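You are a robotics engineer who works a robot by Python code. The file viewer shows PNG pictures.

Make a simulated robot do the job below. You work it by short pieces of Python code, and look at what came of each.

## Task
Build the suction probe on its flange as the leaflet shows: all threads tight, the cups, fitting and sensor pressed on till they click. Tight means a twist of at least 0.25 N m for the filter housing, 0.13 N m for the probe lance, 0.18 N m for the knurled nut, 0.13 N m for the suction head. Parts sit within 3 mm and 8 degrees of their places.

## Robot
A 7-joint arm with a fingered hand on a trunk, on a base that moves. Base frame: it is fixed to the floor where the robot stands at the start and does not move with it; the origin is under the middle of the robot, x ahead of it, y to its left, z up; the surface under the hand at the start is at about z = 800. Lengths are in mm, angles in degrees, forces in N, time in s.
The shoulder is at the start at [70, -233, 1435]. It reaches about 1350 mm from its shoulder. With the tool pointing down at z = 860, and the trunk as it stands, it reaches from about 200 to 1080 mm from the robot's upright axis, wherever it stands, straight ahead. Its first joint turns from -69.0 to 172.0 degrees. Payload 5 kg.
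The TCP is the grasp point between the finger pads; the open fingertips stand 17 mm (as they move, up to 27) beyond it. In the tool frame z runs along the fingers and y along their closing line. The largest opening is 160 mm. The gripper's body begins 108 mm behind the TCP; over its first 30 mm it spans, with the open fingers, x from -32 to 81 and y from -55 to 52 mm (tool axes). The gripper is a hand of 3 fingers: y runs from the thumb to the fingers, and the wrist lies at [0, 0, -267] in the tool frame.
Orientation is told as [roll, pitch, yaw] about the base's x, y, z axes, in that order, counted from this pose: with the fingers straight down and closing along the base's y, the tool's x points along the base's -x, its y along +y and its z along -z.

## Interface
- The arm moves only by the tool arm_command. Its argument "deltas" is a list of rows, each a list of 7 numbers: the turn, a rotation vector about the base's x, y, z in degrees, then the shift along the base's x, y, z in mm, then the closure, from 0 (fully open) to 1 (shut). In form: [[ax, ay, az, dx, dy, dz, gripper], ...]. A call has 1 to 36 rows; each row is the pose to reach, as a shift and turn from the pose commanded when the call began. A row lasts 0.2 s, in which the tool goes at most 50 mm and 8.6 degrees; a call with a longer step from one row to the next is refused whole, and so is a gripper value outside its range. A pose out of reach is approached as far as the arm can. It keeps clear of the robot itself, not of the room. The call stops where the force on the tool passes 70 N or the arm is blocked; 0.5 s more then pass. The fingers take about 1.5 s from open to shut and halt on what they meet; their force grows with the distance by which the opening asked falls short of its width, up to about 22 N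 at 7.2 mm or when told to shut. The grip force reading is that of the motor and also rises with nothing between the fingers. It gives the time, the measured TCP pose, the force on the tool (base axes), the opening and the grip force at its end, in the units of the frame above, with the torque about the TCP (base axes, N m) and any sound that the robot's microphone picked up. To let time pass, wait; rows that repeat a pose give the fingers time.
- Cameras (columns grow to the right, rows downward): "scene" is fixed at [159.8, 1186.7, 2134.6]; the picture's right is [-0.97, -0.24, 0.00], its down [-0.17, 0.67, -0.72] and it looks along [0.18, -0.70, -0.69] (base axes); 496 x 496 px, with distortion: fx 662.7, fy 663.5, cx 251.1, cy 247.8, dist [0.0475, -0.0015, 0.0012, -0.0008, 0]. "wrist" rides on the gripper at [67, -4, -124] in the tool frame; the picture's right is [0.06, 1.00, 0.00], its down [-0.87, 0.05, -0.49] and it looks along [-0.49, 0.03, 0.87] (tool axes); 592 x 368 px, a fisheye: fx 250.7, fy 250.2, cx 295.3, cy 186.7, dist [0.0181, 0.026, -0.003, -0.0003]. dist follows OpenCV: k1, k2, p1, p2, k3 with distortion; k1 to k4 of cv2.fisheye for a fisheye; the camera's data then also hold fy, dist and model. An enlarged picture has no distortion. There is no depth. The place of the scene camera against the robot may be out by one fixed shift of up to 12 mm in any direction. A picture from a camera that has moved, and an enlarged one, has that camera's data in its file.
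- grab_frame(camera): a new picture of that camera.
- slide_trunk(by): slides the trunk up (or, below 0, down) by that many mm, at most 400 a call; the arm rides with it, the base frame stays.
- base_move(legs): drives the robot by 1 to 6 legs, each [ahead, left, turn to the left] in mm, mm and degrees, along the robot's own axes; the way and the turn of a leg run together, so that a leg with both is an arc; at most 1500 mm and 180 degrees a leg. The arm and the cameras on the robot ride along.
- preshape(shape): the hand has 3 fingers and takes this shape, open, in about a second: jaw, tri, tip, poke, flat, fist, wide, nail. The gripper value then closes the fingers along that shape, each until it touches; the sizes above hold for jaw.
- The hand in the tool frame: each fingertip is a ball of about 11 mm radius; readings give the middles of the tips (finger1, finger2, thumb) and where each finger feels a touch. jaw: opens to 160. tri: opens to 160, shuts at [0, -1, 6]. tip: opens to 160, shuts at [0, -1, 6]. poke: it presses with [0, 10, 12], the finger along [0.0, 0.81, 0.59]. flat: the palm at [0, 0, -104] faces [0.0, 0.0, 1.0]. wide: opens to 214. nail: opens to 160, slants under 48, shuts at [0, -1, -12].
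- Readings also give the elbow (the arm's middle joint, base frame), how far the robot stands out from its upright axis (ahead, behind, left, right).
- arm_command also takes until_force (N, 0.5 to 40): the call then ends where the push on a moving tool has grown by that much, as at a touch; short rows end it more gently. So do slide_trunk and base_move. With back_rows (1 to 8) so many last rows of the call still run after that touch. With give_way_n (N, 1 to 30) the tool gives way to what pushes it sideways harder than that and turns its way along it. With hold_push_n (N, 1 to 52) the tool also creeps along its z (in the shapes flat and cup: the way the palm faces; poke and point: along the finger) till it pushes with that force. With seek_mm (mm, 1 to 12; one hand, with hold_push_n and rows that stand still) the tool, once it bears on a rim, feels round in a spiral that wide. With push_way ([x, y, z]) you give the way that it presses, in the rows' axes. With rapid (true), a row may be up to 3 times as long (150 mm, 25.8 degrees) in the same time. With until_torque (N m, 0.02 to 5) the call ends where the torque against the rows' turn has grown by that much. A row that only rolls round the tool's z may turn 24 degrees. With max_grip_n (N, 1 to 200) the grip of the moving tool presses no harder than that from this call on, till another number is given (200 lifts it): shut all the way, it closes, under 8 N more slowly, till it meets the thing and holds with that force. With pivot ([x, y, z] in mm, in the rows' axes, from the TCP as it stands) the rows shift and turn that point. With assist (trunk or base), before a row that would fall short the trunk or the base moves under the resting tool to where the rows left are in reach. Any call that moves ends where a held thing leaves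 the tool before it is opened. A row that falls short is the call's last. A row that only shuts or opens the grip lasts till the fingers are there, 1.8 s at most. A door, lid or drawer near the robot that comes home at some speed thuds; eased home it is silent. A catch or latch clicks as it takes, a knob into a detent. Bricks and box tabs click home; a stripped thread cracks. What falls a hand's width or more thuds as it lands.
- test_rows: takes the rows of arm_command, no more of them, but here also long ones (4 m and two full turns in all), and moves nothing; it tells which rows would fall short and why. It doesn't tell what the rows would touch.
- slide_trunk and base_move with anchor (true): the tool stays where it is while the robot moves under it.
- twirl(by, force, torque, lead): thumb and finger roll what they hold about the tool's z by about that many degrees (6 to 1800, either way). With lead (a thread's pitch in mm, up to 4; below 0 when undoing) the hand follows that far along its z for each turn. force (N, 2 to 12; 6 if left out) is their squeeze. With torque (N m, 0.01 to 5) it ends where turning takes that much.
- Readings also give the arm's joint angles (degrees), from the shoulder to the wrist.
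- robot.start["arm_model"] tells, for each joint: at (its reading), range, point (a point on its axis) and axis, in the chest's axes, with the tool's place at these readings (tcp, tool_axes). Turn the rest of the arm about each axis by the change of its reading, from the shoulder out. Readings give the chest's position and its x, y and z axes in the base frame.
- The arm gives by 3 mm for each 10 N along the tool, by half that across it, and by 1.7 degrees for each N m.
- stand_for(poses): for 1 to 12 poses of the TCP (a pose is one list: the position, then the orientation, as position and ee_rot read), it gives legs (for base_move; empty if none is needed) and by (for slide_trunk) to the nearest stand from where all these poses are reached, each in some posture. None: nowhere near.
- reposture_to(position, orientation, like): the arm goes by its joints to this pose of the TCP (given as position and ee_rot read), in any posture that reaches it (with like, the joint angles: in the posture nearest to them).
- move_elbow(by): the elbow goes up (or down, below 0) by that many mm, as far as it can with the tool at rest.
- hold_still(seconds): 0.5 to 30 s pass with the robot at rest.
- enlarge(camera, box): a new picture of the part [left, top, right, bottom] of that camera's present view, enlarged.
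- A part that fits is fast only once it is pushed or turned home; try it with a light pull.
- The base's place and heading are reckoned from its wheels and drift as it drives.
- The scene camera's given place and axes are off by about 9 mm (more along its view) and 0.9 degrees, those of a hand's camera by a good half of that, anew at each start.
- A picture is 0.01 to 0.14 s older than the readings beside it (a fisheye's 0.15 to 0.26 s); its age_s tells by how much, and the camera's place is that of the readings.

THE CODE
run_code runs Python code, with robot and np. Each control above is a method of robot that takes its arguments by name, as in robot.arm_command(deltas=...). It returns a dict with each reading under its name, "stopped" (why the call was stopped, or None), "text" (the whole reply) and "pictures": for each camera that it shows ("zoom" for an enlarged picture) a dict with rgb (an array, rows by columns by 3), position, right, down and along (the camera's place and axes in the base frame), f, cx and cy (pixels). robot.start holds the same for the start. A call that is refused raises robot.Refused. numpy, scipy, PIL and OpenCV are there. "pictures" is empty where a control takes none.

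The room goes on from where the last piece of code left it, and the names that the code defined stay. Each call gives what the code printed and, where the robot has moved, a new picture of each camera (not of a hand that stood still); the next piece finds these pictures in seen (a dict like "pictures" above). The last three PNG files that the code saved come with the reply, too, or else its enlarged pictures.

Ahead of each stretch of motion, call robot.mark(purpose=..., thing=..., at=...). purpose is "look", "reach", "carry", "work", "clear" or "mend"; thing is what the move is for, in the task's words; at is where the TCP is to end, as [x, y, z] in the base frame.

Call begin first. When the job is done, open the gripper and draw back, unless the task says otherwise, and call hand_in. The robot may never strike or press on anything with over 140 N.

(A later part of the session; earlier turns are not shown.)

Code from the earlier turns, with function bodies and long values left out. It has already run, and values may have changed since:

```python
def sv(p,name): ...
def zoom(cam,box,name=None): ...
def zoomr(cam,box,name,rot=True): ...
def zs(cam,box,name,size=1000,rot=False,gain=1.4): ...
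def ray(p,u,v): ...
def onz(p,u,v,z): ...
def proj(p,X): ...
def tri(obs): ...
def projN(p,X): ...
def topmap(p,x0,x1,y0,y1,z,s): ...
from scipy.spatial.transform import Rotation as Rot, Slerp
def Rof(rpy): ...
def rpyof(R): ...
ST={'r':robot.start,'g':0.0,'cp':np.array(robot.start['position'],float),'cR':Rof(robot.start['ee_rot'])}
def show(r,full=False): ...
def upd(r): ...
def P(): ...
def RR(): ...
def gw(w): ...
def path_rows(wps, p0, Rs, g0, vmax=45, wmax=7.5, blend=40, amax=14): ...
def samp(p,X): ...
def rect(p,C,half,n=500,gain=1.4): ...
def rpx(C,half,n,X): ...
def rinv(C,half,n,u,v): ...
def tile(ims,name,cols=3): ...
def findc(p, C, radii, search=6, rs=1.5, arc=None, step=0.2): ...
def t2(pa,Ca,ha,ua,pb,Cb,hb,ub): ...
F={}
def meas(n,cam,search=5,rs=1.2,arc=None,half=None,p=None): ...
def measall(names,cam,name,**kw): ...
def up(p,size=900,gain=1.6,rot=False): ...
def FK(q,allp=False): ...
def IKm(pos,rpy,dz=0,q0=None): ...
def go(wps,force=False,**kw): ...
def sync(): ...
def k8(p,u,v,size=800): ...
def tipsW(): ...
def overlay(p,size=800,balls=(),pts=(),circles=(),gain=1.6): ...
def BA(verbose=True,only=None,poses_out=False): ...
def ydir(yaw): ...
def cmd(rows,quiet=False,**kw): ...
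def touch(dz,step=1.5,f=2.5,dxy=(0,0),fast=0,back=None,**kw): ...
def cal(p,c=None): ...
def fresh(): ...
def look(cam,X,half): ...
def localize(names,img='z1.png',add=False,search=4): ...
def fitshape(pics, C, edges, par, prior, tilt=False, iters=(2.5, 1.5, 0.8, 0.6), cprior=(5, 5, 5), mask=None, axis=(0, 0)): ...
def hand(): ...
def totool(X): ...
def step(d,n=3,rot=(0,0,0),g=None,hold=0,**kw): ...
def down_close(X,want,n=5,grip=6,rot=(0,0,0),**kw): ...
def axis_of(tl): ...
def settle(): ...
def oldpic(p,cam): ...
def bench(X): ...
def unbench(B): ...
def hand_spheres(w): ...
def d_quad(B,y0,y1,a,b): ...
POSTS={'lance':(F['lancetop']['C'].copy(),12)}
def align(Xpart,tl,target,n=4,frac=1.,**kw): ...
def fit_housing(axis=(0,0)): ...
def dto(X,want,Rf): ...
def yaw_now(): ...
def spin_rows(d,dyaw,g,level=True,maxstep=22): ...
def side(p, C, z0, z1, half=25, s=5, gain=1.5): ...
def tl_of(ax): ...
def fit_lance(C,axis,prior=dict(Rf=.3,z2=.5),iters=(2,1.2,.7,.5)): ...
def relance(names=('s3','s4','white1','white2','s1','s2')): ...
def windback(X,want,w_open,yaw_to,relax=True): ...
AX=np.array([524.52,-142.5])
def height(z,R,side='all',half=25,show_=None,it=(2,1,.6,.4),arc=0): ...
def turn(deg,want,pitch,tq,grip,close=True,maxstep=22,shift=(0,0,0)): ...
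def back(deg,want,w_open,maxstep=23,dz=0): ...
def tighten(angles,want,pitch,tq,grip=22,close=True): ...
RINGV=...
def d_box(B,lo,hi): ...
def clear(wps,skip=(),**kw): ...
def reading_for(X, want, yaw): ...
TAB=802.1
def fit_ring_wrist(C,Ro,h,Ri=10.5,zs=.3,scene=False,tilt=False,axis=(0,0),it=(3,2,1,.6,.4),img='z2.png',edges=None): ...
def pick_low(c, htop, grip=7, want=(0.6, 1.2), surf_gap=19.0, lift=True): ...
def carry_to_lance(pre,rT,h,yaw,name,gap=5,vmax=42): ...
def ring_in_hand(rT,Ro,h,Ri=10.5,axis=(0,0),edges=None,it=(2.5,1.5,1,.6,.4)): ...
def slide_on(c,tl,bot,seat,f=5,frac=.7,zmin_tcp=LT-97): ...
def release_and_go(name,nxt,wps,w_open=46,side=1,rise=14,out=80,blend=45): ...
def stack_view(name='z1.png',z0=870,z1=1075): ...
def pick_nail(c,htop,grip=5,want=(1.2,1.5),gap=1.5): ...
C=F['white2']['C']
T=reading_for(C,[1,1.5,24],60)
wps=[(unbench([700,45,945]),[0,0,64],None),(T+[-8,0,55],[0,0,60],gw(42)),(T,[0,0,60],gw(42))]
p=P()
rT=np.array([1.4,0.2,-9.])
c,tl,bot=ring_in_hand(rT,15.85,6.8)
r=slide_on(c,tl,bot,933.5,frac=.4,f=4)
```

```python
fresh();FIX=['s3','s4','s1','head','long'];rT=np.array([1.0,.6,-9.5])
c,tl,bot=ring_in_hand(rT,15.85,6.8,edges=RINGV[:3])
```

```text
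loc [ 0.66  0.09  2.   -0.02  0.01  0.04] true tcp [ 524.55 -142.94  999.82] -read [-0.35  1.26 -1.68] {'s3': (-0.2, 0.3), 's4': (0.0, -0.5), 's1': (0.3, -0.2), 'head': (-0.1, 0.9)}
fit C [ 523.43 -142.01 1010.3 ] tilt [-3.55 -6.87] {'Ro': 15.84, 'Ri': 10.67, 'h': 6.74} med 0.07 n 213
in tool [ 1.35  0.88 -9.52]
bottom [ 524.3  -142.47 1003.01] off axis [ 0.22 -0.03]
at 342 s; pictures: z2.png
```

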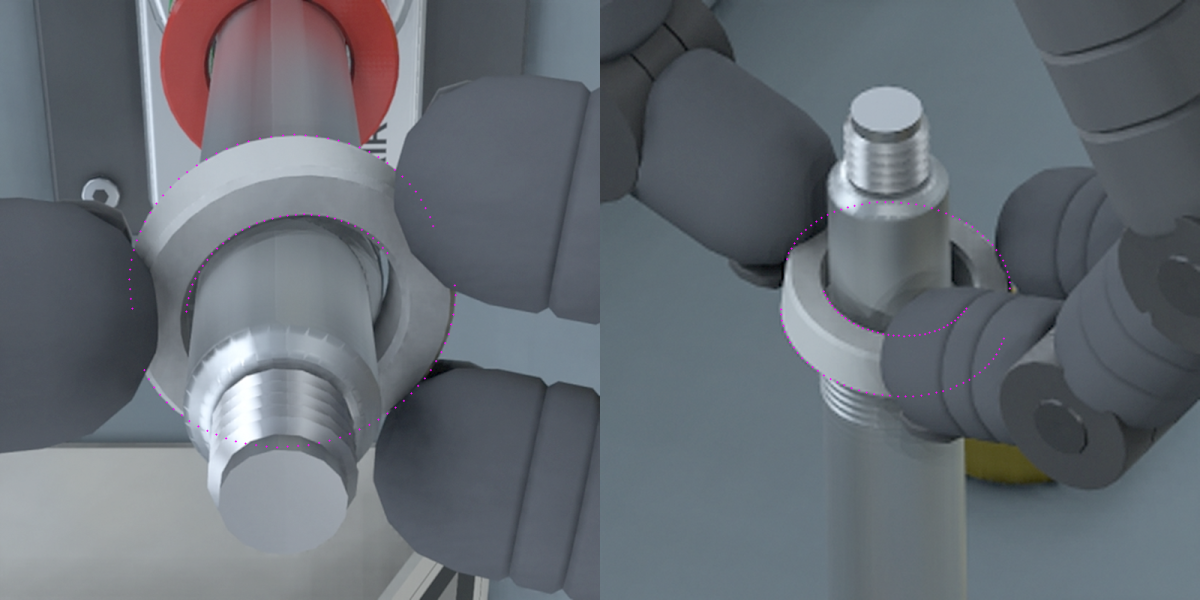

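```python
robot.mark(purpose='carry',thing='white spacer',at=[525,-144,944])
t,R=hand();rv=-np.array([tl[0],tl[1],0])*.65;dR=Rot.from_rotvec(rv,degrees=True).as_matrix();mid=(c+bot)/2
d=np.r_[AX+[.3,-.1],mid[2]]-(t+dR@(mid-t));print(d,rv)
zs_=[-.8,0.5,2,4,6,9,13,18,23,28,33,38,43,48,52,56]
rows=[[*rv,d[0],d[1],d[2]-z,1.] for z in zs_]
r=cmd(rows,until_force=4.5)
fresh();t,R=hand();a2=look('scene',t,70);b2=look('wrist',t,50);tile([up(a2,600),up(b2,600)],'z2.png')
```

```text
[ 0.5  -0.12  0.  ] [ 2.3   4.46 -0.  ]
{'time': 345.9, 'position': [525.9, -144.0, 945.0], 'ee_rot': [5.1, -0.5, 69.9], 'wrist_force': [1.0, -0.2, -0.4], 'ft_torque': [0.0, 0.02, -0.01], 'grip_width': 20.4, 'grasp_force': 3.9, 'fingertips': [[14.9, 17.5, -12.2], [-15.4, 19.4, -11.4], [0.3, -24.9, -11.9]], 'stopped': None}
  extra {'touch': [[8.7, 10.9, -3.0], [-9.2, 11.9, -1.9], [2.2, -15.1, -8.7]], "joints allow a turn about the tool's z of": [160.0, -190.0]}
at 346 s; pictures: scene, wrist, z2.png
```

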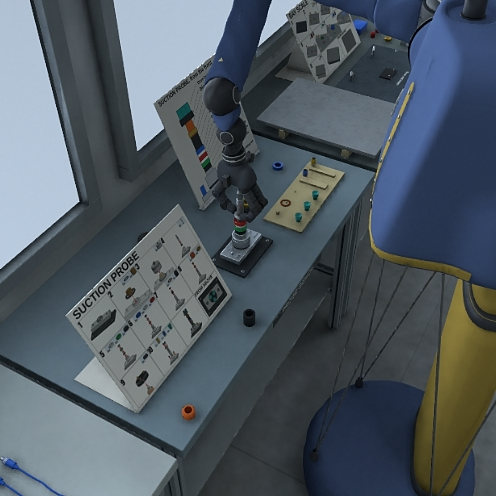

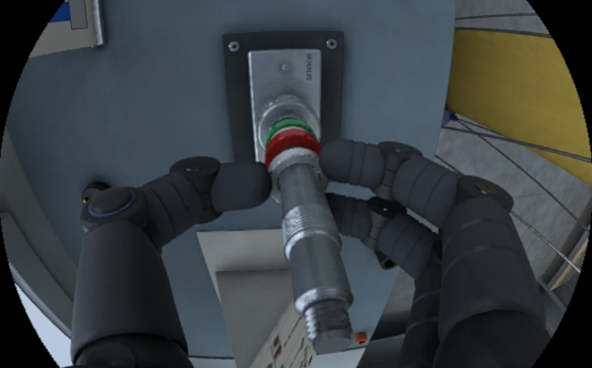

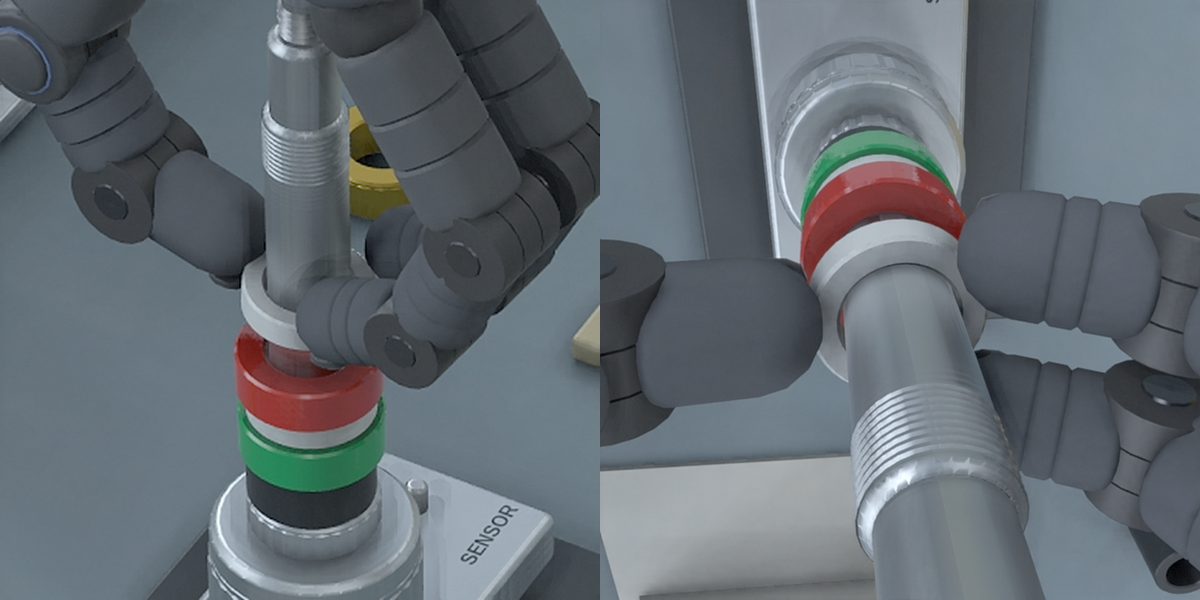

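```python
def release_and_go(name,nxt,wps,w_open=46,side=1,rise=14,out=80,blend=45):
    robot.mark(purpose='clear',thing=name,at=[float(x) for x in P()+RR()[:,0]*side*out+[0,0,rise]])
    r=cmd([[0,0,0,0,0,0,gw(w_open)]],quiet=True);p=P();y=yaw_now();ux=Rof([0,0,y])[:,0]*side
    wp=[(p+ux*12+[0,0,rise],[0,0,y],None),(p+ux*out+[0,0,rise+2],None,None)]+wps
    robot.mark(purpose='reach',thing=nxt,at=[float(x) for x in wps[-1][0]])
    clear(wp,blend=blend)
    r=go(wp,blend=blend,hold=2,quiet=True);print(r['position'],r['ee_rot'],r['joint angles'],r['stopped'],r['trunk travel left (down, up)']);fresh();return r
C=F['blue']['C'];T=reading_for(C,[1,1.5,24],5)
wps=[(unbench([610,-250,930]),[0,0,35],None),(T+[0,10,60],[0,0,5],gw(46)),(T,[0,0,5],gw(46))]
r=release_and_go('white spacer','blue ring',wps,w_open=46,side=1,out=75)
stack_view()
c,_=fit_ring_wrist([C[0],C[1],TAB+11.45],17.9,10.85,zs=2,it=(4,3,2,1,.6,.4))
```

```text
clearance {'L1': 142, 'L1s': 225, 'L2': 70, 'wall': 215, 'plate': 57, 'flange': 85, 'tray': 51, 'lance': 10, 'head': 236}
[507.7, -567.7, 837.6] [0.0, 0.1, 4.7] [88.5, 76.2, -126.9, 111.1, -53.9, -13.5, 25.8] None [-878.0, 62.0]
fit C [ 507.08 -566.16  811.77] tilt [0. 0.] {'Ro': 17.9, 'Ri': 10.53, 'h': 10.65} med 0.04 n 172
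in tool [-0.33  1.95 25.32]
at 351 s; pictures: scene, wrist, z1.png, z2.png
```

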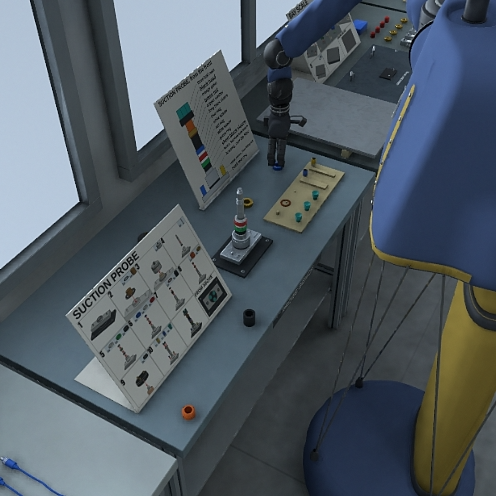

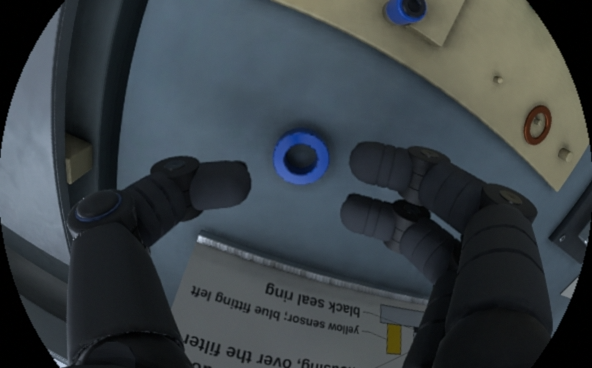

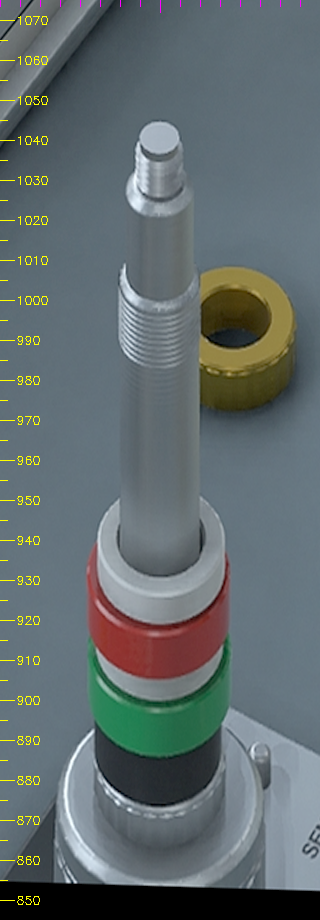

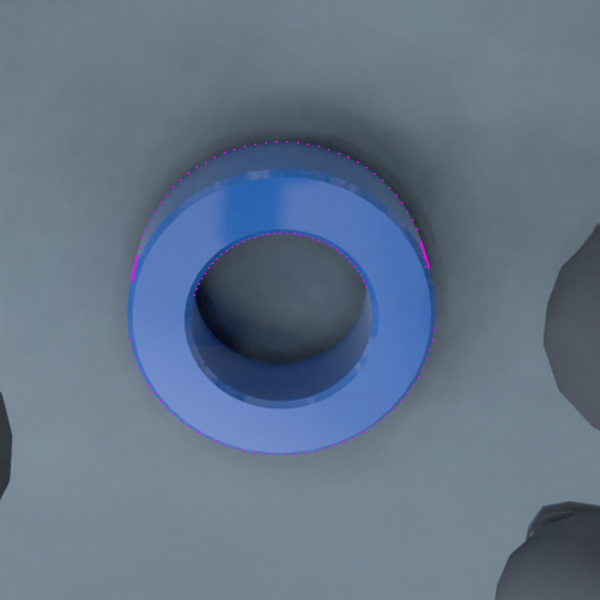

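```python
r=pick_nail(c,11.45,grip=7,gap=-1.5,want=(1.0,1.0))
assert r['grip_width']>20 and all(x is not None for x in r['touch'])
p=P();rT=np.array([1.0,0.9,-13.5])
carry_to_lance([(p+[0,0,70],None,None),([520,-300,1060],[0,0,55],None)],rT,11.45,70,'blue ring')
c,tl,bot=ring_in_hand(rT,17.9,10.75)
```

```text
down 38.3 [507.5, -565.4, 799.5] [0.1, 0.0, 1.3] 47.2 [[14.4, 33.0, -12.1], [-14.7, 33.2, -11.2], [0.0, -34.5, -13.7]] [[13.4, 26.9, -0.7], [-17.0, 27.6, -1.5], None] stopped in row 13: the force on the tool changed by as much as was asked; the commanded pose now lies on the row's line, as far along as the tool got
closed [507.7, -565.7, 798.3] 26.6 6.9 [[15.2, 23.3, -12.0], [-14.8, 22.0, -11.9], [-0.3, -27.4, -14.0]] [[10.4, 17.1, -8.1], [-11.8, 15.5, -8.6], [1.2, -18.4, -13.3]] [0.3, 0.5, 2.3]
clearance {'L1': 150, 'L1s': 233, 'L2': 64, 'wall': 215, 'plate': 64, 'flange': 175, 'tray': 48, 'lance': 3, 'head': 296}
[528.0, -143.7, 1041.9] 26.4 6.6 [[10.3, 15.7, -10.9], [-11.2, 14.7, -11.3], [1.4, -17.0, -13.0]] None
loc [ 1.16  2.28  1.21 -0.06  0.04  0.01] true tcp [ 526.58 -142.15 1042.54] -read [-0.42  2.95  0.14] {'s3': (-0.0, 0.1), 's4': (-0.2, -0.3), 's1': (0.3, -0.1), 'head': (-0.1, 0.4)}
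fit C [ 525.34 -143.07 1056.84] tilt [ 0.27 -0.64] {'Ro': 17.87, 'Ri': 10.58, 'h': 10.74} med 0.06 n 291
in tool [  1.8    0.88 -13.78]
bottom [ 525.47 -143.01 1045.54] off axis [-0.95  0.51]
at 360 s; pictures: scene, wrist, z2.png
```

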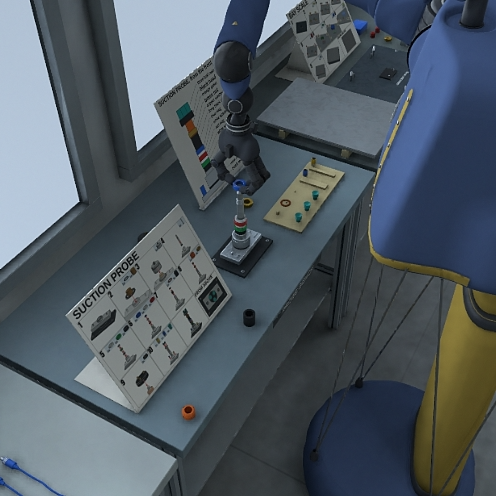

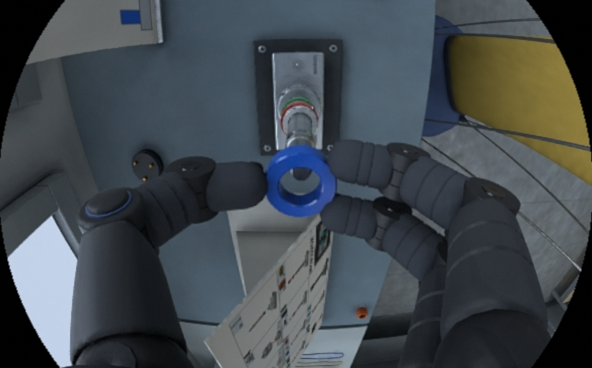

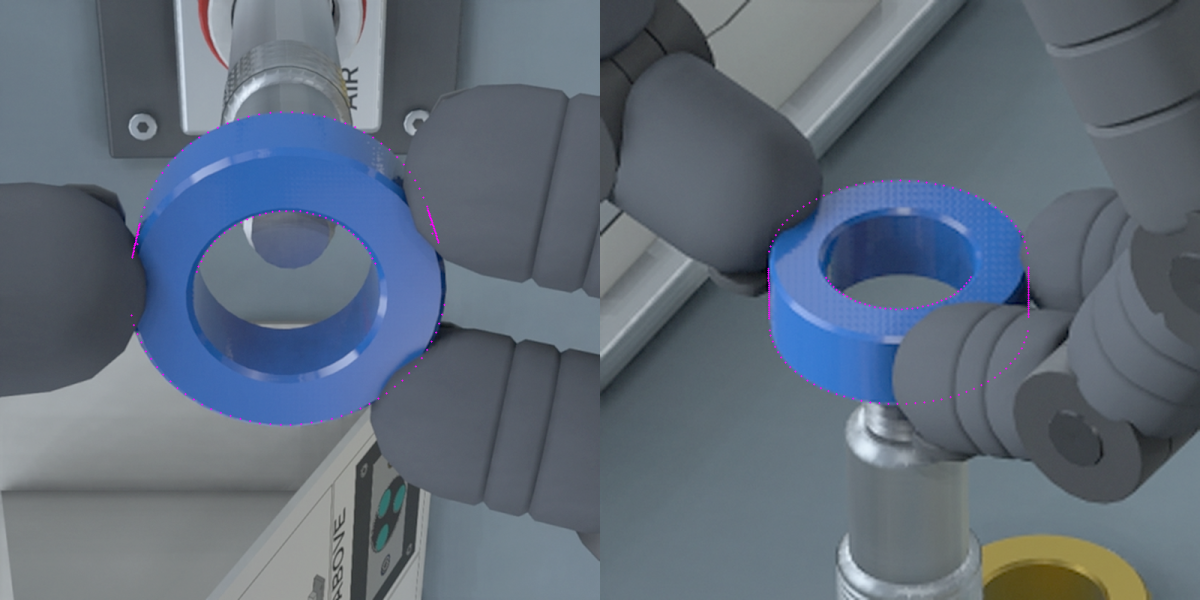

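```python
import inspect
print(c,tl,bot,P(),RR())
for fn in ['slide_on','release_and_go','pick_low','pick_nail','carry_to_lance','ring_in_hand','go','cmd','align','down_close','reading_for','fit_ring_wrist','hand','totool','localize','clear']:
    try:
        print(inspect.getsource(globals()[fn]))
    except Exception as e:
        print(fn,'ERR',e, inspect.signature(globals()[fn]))
```

```text
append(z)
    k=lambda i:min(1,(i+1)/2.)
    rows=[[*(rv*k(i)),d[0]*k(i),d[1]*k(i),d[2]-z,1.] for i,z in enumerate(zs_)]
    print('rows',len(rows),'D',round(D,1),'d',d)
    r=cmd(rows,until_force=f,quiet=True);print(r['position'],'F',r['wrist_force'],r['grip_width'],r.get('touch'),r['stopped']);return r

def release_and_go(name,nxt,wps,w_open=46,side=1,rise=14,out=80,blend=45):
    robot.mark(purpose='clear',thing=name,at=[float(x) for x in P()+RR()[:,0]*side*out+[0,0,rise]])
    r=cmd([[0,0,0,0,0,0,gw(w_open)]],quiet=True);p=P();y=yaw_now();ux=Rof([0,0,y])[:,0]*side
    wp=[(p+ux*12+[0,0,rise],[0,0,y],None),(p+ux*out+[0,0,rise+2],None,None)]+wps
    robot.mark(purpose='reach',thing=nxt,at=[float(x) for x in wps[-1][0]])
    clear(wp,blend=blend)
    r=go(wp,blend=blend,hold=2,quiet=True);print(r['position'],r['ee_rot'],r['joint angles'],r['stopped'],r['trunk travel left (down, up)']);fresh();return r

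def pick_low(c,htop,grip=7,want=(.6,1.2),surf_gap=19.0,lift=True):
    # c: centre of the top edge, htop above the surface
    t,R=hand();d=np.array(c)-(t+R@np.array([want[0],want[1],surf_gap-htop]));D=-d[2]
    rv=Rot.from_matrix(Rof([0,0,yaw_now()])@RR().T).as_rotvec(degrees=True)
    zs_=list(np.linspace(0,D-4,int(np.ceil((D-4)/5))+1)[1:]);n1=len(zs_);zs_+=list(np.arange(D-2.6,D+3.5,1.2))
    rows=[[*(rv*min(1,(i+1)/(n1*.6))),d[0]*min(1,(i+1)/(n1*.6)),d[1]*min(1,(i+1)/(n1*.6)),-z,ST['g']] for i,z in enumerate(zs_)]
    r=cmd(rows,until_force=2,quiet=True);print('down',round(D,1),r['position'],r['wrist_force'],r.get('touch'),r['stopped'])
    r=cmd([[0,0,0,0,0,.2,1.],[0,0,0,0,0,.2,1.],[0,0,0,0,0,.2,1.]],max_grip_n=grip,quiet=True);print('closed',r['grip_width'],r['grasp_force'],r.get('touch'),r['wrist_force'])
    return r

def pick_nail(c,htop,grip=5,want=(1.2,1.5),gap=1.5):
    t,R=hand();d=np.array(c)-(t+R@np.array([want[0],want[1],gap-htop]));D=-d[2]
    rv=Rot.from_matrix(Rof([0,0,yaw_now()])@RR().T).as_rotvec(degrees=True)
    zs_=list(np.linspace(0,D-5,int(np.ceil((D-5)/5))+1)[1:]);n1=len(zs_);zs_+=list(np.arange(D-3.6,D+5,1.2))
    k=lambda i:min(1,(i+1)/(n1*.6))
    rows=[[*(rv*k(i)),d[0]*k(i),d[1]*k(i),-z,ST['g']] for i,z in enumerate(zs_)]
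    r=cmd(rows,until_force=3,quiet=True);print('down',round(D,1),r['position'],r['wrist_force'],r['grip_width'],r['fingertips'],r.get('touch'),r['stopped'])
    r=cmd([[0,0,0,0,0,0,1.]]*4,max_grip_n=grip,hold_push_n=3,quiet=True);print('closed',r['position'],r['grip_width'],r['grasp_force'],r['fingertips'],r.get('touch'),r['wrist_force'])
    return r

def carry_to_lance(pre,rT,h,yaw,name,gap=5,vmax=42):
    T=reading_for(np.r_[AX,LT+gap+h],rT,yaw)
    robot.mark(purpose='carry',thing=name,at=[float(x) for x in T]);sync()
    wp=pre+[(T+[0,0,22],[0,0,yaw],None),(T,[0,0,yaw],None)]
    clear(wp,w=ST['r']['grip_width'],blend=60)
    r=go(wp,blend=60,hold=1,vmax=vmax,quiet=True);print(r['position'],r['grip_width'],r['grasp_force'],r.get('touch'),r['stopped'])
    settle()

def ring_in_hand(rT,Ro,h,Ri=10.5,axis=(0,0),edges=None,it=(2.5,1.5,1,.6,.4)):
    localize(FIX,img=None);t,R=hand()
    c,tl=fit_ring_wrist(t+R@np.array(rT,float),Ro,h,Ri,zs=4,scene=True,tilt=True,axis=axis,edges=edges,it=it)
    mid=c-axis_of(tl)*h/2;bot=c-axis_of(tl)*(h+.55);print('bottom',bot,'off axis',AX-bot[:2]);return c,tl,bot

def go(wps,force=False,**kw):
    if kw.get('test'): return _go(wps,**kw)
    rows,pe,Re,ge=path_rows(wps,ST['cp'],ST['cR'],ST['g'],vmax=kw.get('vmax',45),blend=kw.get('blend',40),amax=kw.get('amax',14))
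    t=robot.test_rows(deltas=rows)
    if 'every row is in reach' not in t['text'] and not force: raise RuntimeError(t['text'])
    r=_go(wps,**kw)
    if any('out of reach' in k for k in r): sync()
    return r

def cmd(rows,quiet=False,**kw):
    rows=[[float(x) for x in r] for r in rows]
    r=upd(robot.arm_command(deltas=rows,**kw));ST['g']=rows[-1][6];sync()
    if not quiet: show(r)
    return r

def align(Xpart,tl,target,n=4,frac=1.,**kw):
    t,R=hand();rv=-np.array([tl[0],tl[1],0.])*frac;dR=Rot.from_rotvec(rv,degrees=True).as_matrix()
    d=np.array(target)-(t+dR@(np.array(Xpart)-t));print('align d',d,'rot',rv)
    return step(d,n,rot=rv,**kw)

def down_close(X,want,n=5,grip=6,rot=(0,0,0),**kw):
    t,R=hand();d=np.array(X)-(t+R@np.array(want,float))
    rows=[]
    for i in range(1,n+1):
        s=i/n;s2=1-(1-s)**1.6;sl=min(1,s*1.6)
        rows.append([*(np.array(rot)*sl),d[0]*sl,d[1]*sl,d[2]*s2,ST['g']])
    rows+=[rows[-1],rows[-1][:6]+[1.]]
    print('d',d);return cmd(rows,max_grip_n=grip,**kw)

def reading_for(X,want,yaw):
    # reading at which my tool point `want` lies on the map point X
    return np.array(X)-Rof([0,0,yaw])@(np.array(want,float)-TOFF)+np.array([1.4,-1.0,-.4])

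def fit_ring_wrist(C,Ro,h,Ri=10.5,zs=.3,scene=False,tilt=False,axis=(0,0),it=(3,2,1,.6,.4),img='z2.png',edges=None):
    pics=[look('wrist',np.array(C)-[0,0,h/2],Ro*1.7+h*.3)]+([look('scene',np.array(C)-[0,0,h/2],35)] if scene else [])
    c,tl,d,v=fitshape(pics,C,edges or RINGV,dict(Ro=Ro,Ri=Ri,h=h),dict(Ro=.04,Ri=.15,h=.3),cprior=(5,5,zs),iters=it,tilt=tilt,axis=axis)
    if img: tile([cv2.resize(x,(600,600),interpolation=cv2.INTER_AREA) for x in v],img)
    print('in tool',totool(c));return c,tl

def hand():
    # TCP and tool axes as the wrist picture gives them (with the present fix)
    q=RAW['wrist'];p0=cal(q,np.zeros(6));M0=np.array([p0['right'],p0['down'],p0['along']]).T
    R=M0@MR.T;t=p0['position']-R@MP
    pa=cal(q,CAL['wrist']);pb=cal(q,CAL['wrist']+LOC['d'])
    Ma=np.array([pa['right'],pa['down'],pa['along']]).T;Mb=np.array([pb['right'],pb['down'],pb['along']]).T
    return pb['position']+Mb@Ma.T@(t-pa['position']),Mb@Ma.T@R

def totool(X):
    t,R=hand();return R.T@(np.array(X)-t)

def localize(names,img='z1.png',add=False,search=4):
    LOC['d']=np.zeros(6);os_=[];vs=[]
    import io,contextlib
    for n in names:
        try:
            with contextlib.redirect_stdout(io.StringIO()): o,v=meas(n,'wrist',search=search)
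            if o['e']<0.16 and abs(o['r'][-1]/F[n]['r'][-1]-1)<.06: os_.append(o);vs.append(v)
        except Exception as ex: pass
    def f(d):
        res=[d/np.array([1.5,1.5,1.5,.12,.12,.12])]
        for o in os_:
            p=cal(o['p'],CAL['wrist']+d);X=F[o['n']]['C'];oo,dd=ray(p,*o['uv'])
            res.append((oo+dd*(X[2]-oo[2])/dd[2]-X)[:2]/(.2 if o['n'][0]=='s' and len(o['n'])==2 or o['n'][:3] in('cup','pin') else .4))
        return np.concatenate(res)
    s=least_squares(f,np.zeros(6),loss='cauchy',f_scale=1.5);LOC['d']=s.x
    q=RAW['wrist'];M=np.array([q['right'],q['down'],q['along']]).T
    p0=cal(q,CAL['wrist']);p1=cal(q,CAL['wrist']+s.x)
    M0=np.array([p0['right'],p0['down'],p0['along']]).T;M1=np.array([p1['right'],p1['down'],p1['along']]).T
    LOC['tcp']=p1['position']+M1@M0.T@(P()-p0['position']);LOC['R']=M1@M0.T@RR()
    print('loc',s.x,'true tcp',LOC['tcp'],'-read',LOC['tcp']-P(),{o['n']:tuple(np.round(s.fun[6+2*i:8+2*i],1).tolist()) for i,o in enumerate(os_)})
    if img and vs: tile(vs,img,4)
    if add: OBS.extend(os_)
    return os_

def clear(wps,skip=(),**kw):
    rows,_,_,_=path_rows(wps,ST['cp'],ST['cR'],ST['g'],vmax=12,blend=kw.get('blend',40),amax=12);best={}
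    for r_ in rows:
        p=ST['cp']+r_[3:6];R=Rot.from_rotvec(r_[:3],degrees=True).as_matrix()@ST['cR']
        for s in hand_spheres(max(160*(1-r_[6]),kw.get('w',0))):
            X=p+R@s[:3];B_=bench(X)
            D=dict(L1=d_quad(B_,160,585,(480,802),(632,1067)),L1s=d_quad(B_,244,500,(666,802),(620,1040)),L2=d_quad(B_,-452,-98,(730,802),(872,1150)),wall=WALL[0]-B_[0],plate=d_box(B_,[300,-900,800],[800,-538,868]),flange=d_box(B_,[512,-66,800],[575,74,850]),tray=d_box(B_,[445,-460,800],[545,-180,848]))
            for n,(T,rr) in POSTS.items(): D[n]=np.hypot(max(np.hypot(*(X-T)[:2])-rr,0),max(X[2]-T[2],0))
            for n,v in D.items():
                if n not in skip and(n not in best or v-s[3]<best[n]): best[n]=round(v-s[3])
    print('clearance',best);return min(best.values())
at 360 s; pictures: none, as the robot has not moved
```

```python
print(c,tl,bot,P(),RR())
print(POSTS)
```

```text
[ 525.34 -143.07 1056.84] [ 0.27 -0.64] [ 525.47 -143.01 1045.54] [ 527.  -145.1 1042.4] [[-0.34 -0.94  0.  ]
 [-0.94  0.34  0.  ]
 [-0.01 -0.   -1.  ]]
{'lance': (array([ 524.52, -142.5 , 1040.85]), 10.0), 'head': (array([ 803.3 , -121.64,  830.  ]), 28.0)}
at 360 s; pictures: none, as the robot has not moved
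```

```python
robot.mark(purpose='carry',thing='blue ring',at=[527.,-144.,945.])
r=slide_on(c,tl,bot,941.5,frac=.4,f=4)
settle();stack_view()
```

```text
rows 24 D 99.2 d [-0.96  0.51 -0.01]
[527.0, -143.3, 944.0] F [0.0, 0.6, -0.3] 26.3 [[10.2, 16.2, -10.3], [-10.8, 15.5, -10.9], [0.6, -16.7, -13.6]] None
at 366 s; pictures: scene, wrist, z1.png
```

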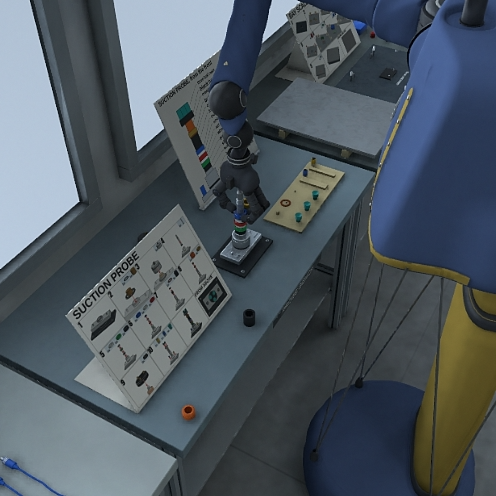

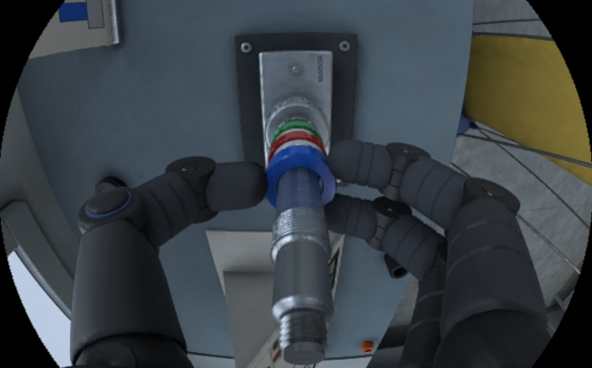

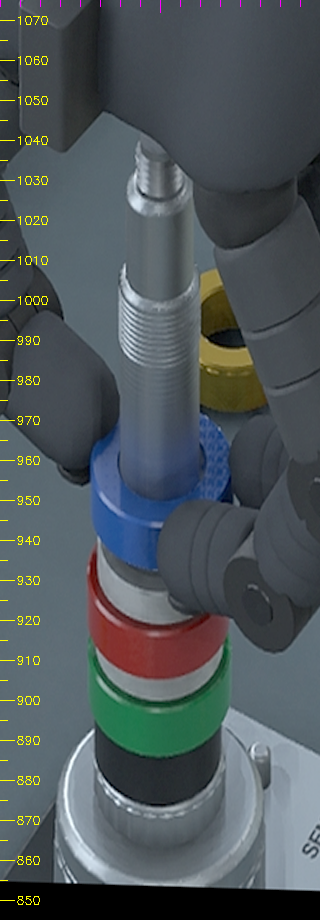

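```python
r=cmd([[0,0,0,0,0,-z,1.] for z in (1.5,3,4)],until_force=2,quiet=True);print(r['position'],r['wrist_force'],r['stopped'])
L=F['long']['C'];print(L,bench(L))
T=reading_for(L,(1.2,1.0,16),70)
wps=[(np.array([490,20,945.]),[0,0,70],None),(T+[0,0,35],[0,0,70],None),(T,[0,0,70],None)]
p=P();ux=Rof([0,0,70])[:,0]*-1
wp=[(p+ux*12+[0,0,14],[0,0,70],gw(46)),(p+ux*80+[0,0,16],None,None)]+wps
print(T);clear(wp,blend=45);go(wp,test=True)
```

```text
[525.8, -145.1, 939.5] [1.3, -0.1, 0.0] None
[439.88 102.98 837.18] [395.98 217.48 837.18]
[442.36 100.84 852.78]
clearance {'L1': 27, 'L1s': 122, 'L2': 203, 'wall': 288, 'plate': 499, 'flange': 80, 'tray': 188, 'lance': 3, 'head': 216}
11 every row is in reach
fingertips at the last pose, as now bent (base frame): [[417.0, 95.0, 865.0], [427.0, 123.0, 865.0], [468.0, 93.0, 866.0]]
at 367 s; pictures: scene, wrist
```

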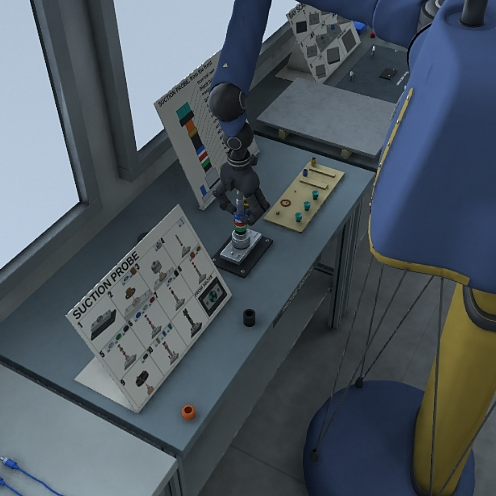

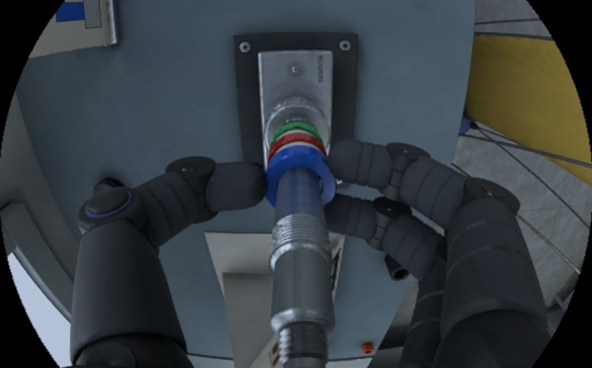

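```python
r=release_and_go('blue ring','long black sleeve',wps,w_open=46,side=-1)
stack_view('z3.png')
localize([n for n in FIX if n!='long']+['s2'],img='z1.png')
c,tl=fit_ring_wrist(L,15.85,34.7)
print(c,tl)
```

```text
clearance {'L1': 27, 'L1s': 122, 'L2': 197, 'wall': 289, 'plate': 499, 'flange': 80, 'tray': 189, 'lance': 8, 'head': 216}
[444.1, 100.6, 853.4] [-0.3, 0.1, 70.4] [81.6, 4.5, -118.1, 116.8, -67.9, -20.4, 40.1] None [-863.0, 77.0]
loc [ 0.41  0.06  1.02 -0.01  0.02  0.01] true tcp [443.82 101.29 852.55] -read [-0.28  0.69 -0.85] {'s1': (0.0, -0.0)}
fit C [440.66 102.05 837.13] tilt [-0. -0.] {'Ro': 15.84, 'Ri': 10.48, 'h': 34.78} med 0.02 n 167
in tool [ 2.39  2.35 15.91]
[440.66 102.05 837.13] [-0. -0.]
at 371 s; pictures: scene, wrist, z3.png, z1.png, z2.png
```

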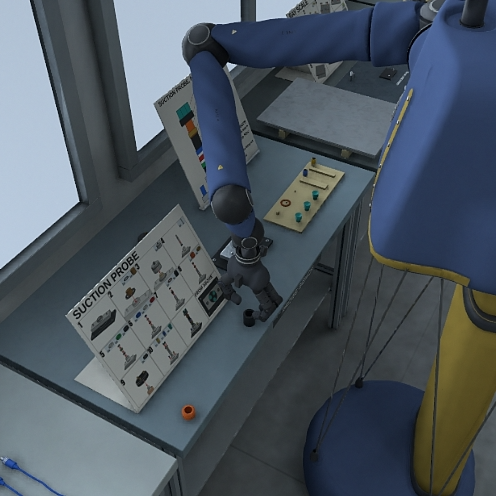

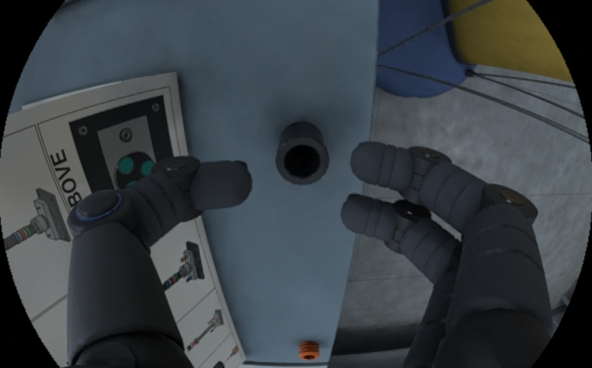

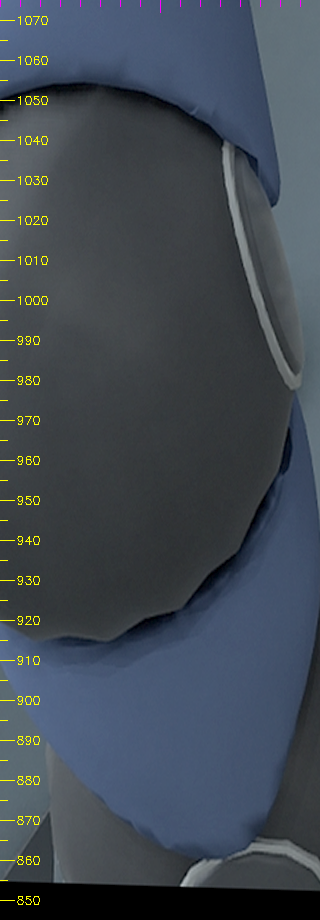

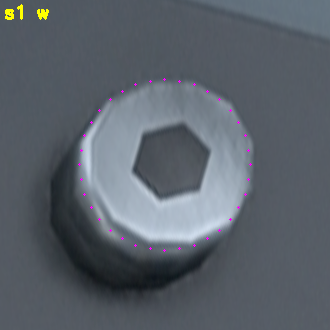

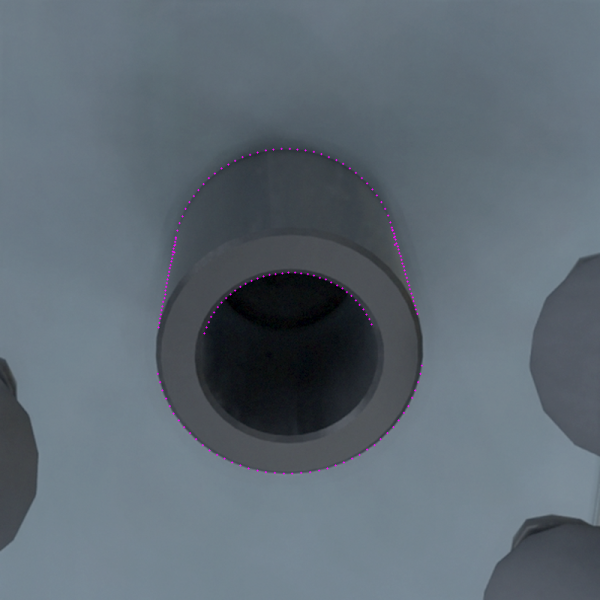

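```python
tile([up(look('wrist',unbench(np.array([520,215,870.])),70),900)],'z3.png') if False else None
robot.mark(purpose='reach',thing='long black sleeve',at=[float(x) for x in P()-[0,0,38]])
r=down_close(c,(1.2,1.0,-22),n=5,grip=7,quiet=True);print(r['position'],r['grip_width'],r['grasp_force'],r.get('touch'),r['wrist_force'],r['stopped'])
settle()
print(ST['r']['grip_width'],ST['r'].get('touch'))
c,tl=fit_ring_wrist(c,15.85,34.7);rT=totool(c);print(rT)
```

```text
d [ -1.64  -0.79 -37.91]
[441.5, 100.6, 814.6] 22.8 3.0 [[8.2, 11.8, -11.6], [-10.4, 13.8, -12.3], [-1.3, -16.8, -12.4]] [1.0, 0.0, -0.2] None
21.7 [[9.6, 11.9, -10.8], [-10.9, 13.5, -10.7], [-1.7, -14.8, -12.6]]
fit C [441.11 100.15 836.88] tilt [-0. -0.] {'Ro': 15.83, 'Ri': 10.36, 'h': 34.76} med 0.06 n 161
in tool [  0.78   0.38 -22.24]
[  0.78   0.38 -22.24]
at 374 s; pictures: scene, wrist, z2.png
```

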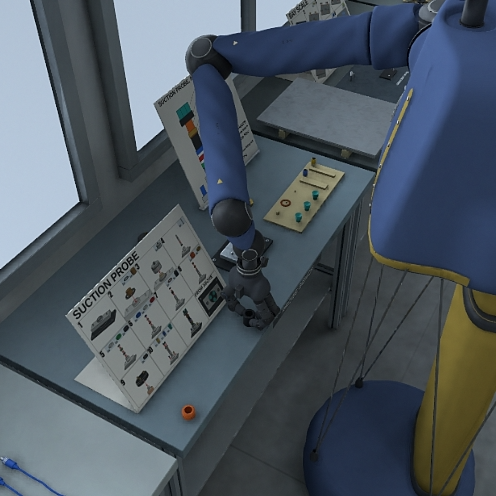

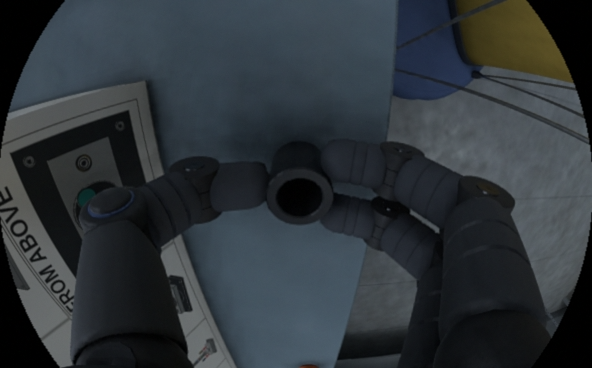

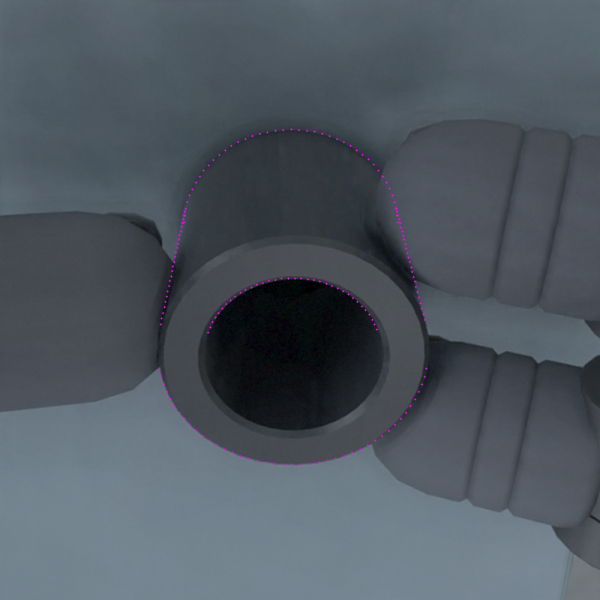

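```python
FIX=['s3','s4','s1','head']
p=P();pre=[(p+[0,0,60],[0,0,70],None),(np.array([470,20,1060.]),[0,0,70],None),(np.array([505,-80,1095.]),[0,0,70],None)]
carry_to_lance(pre,rT,35.3,70,'long black sleeve')
c,tl,bot=ring_in_hand(rT,15.85,34.7)
```

```text
clearance {'L1': 43, 'L1s': 143, 'L2': 241, 'wall': 302, 'plate': 546, 'flange': 138, 'tray': 253, 'lance': 6, 'head': 308}
[524.8, -146.4, 1059.8] 20.6 7.0 [[9.0, 12.3, -10.3], [-9.5, 14.4, -11.2], [-1.9, -15.3, -12.6]] None
loc [ 2.15  1.61  0.9  -0.06  0.09 -0.04] true tcp [ 523.02 -143.84 1059.89] -read [-1.68  2.56  0.09] {'s3': (-0.0, 0.3), 's4': (-0.2, -0.4), 's1': (0.4, -0.2), 'head': (-0.1, 0.2)}
fit C [ 524.4  -142.51 1080.68] tilt [-0.13 -0.69] {'Ro': 15.85, 'Ri': 10.6, 'h': 34.78} med 0.04 n 328
in tool [ -0.2    0.47 -20.88]
bottom [ 524.83 -142.59 1045.43] off axis [-0.31  0.09]
at 378 s; pictures: scene, wrist, z2.png
```

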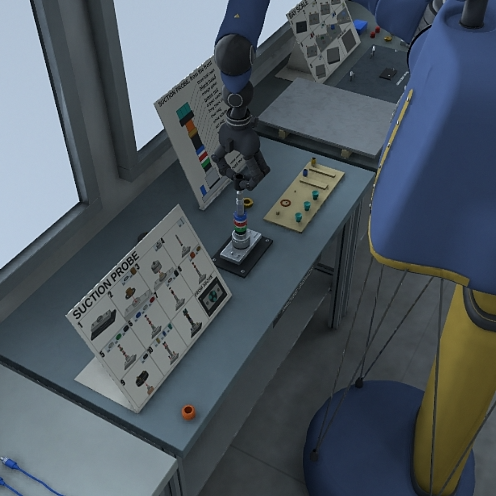

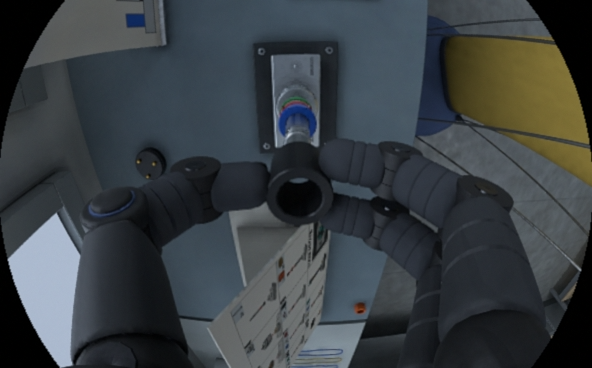

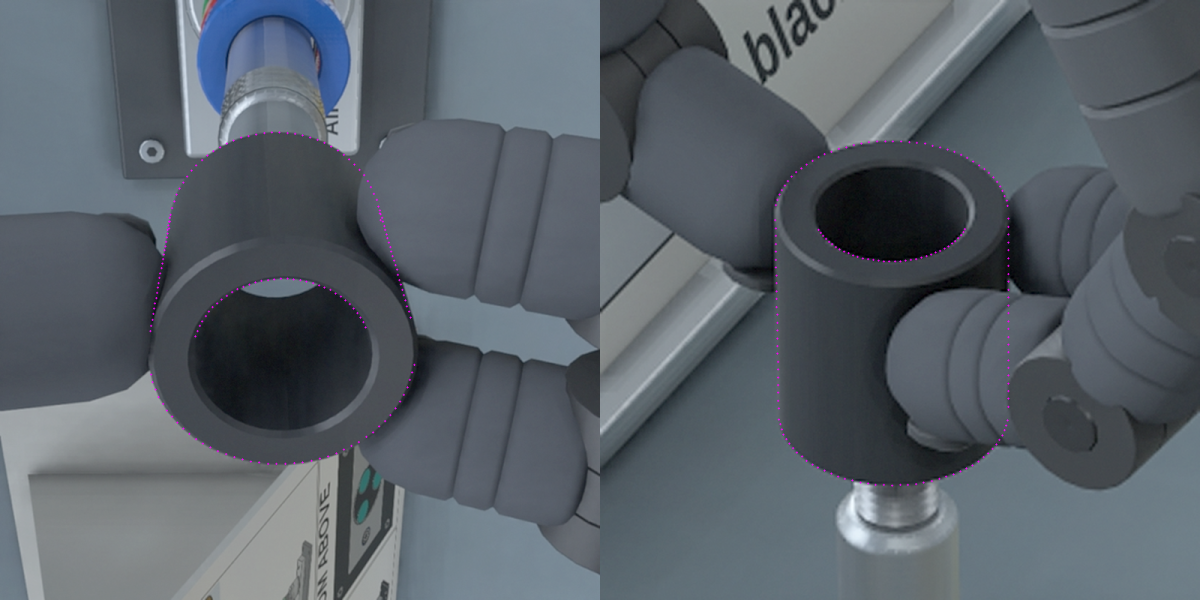

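```python
robot.mark(purpose='carry',thing='long black sleeve',at=[525.,-145.,968.])
r=slide_on(c,tl,bot,953.5,frac=.6,f=4)
settle();stack_view()
```

```text
rows 26 D 94.9 d [-0.2   0.07  0.  ]
[526.5, -144.8, 987.7] F [-0.6, -2.4, 0.1] 20.5 [[8.7, 11.8, -6.2], [-10.2, 13.8, -10.4], [-1.7, -16.1, -13.4]] stopped in row 19: the force on the tool changed by as much as was asked; the commanded pose now lies on the row's line, as far along as the tool got
at 383 s; pictures: scene, wrist, z1.png
```

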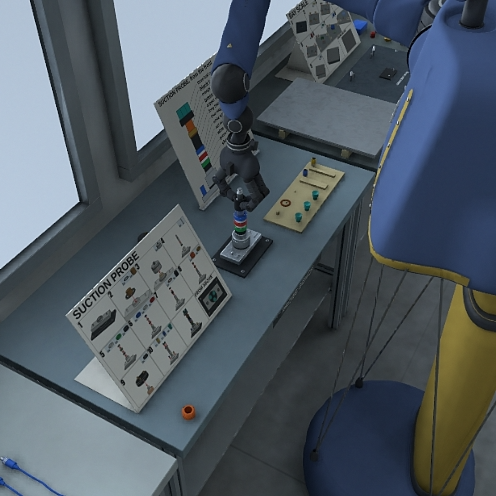

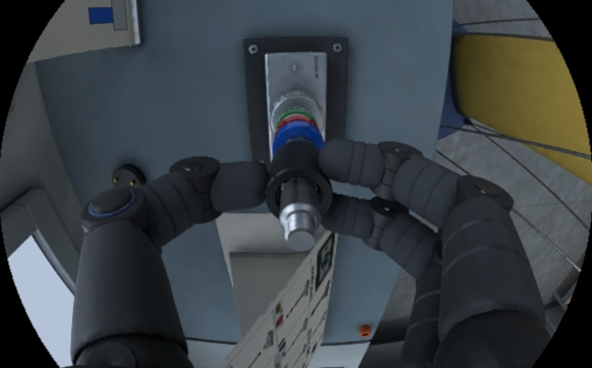

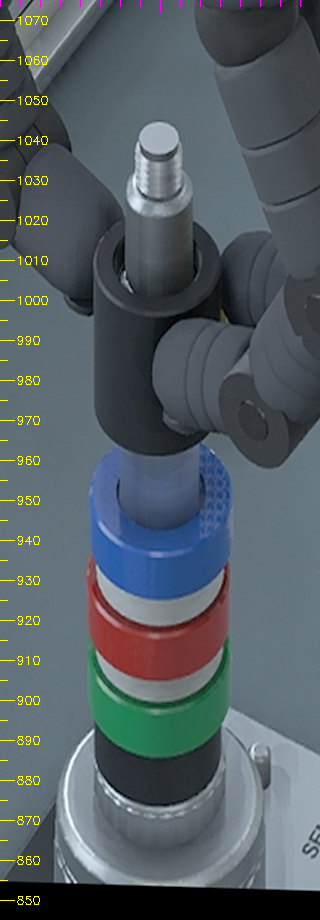

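```python
zs=[4,8,12,15,17,18.5,20,21.5]
r=cmd([[0,0,0,-.3,-.7,-z,1.] for z in zs],until_force=5,quiet=True);print(r['position'],r['wrist_force'],r['grip_width'],r['stopped'])
settle();stack_view()
```

```text
[526.7, -145.9, 965.7] [0.8, 0.4, 0.2] 20.6 None
at 385 s; pictures: scene, wrist, z1.png
```

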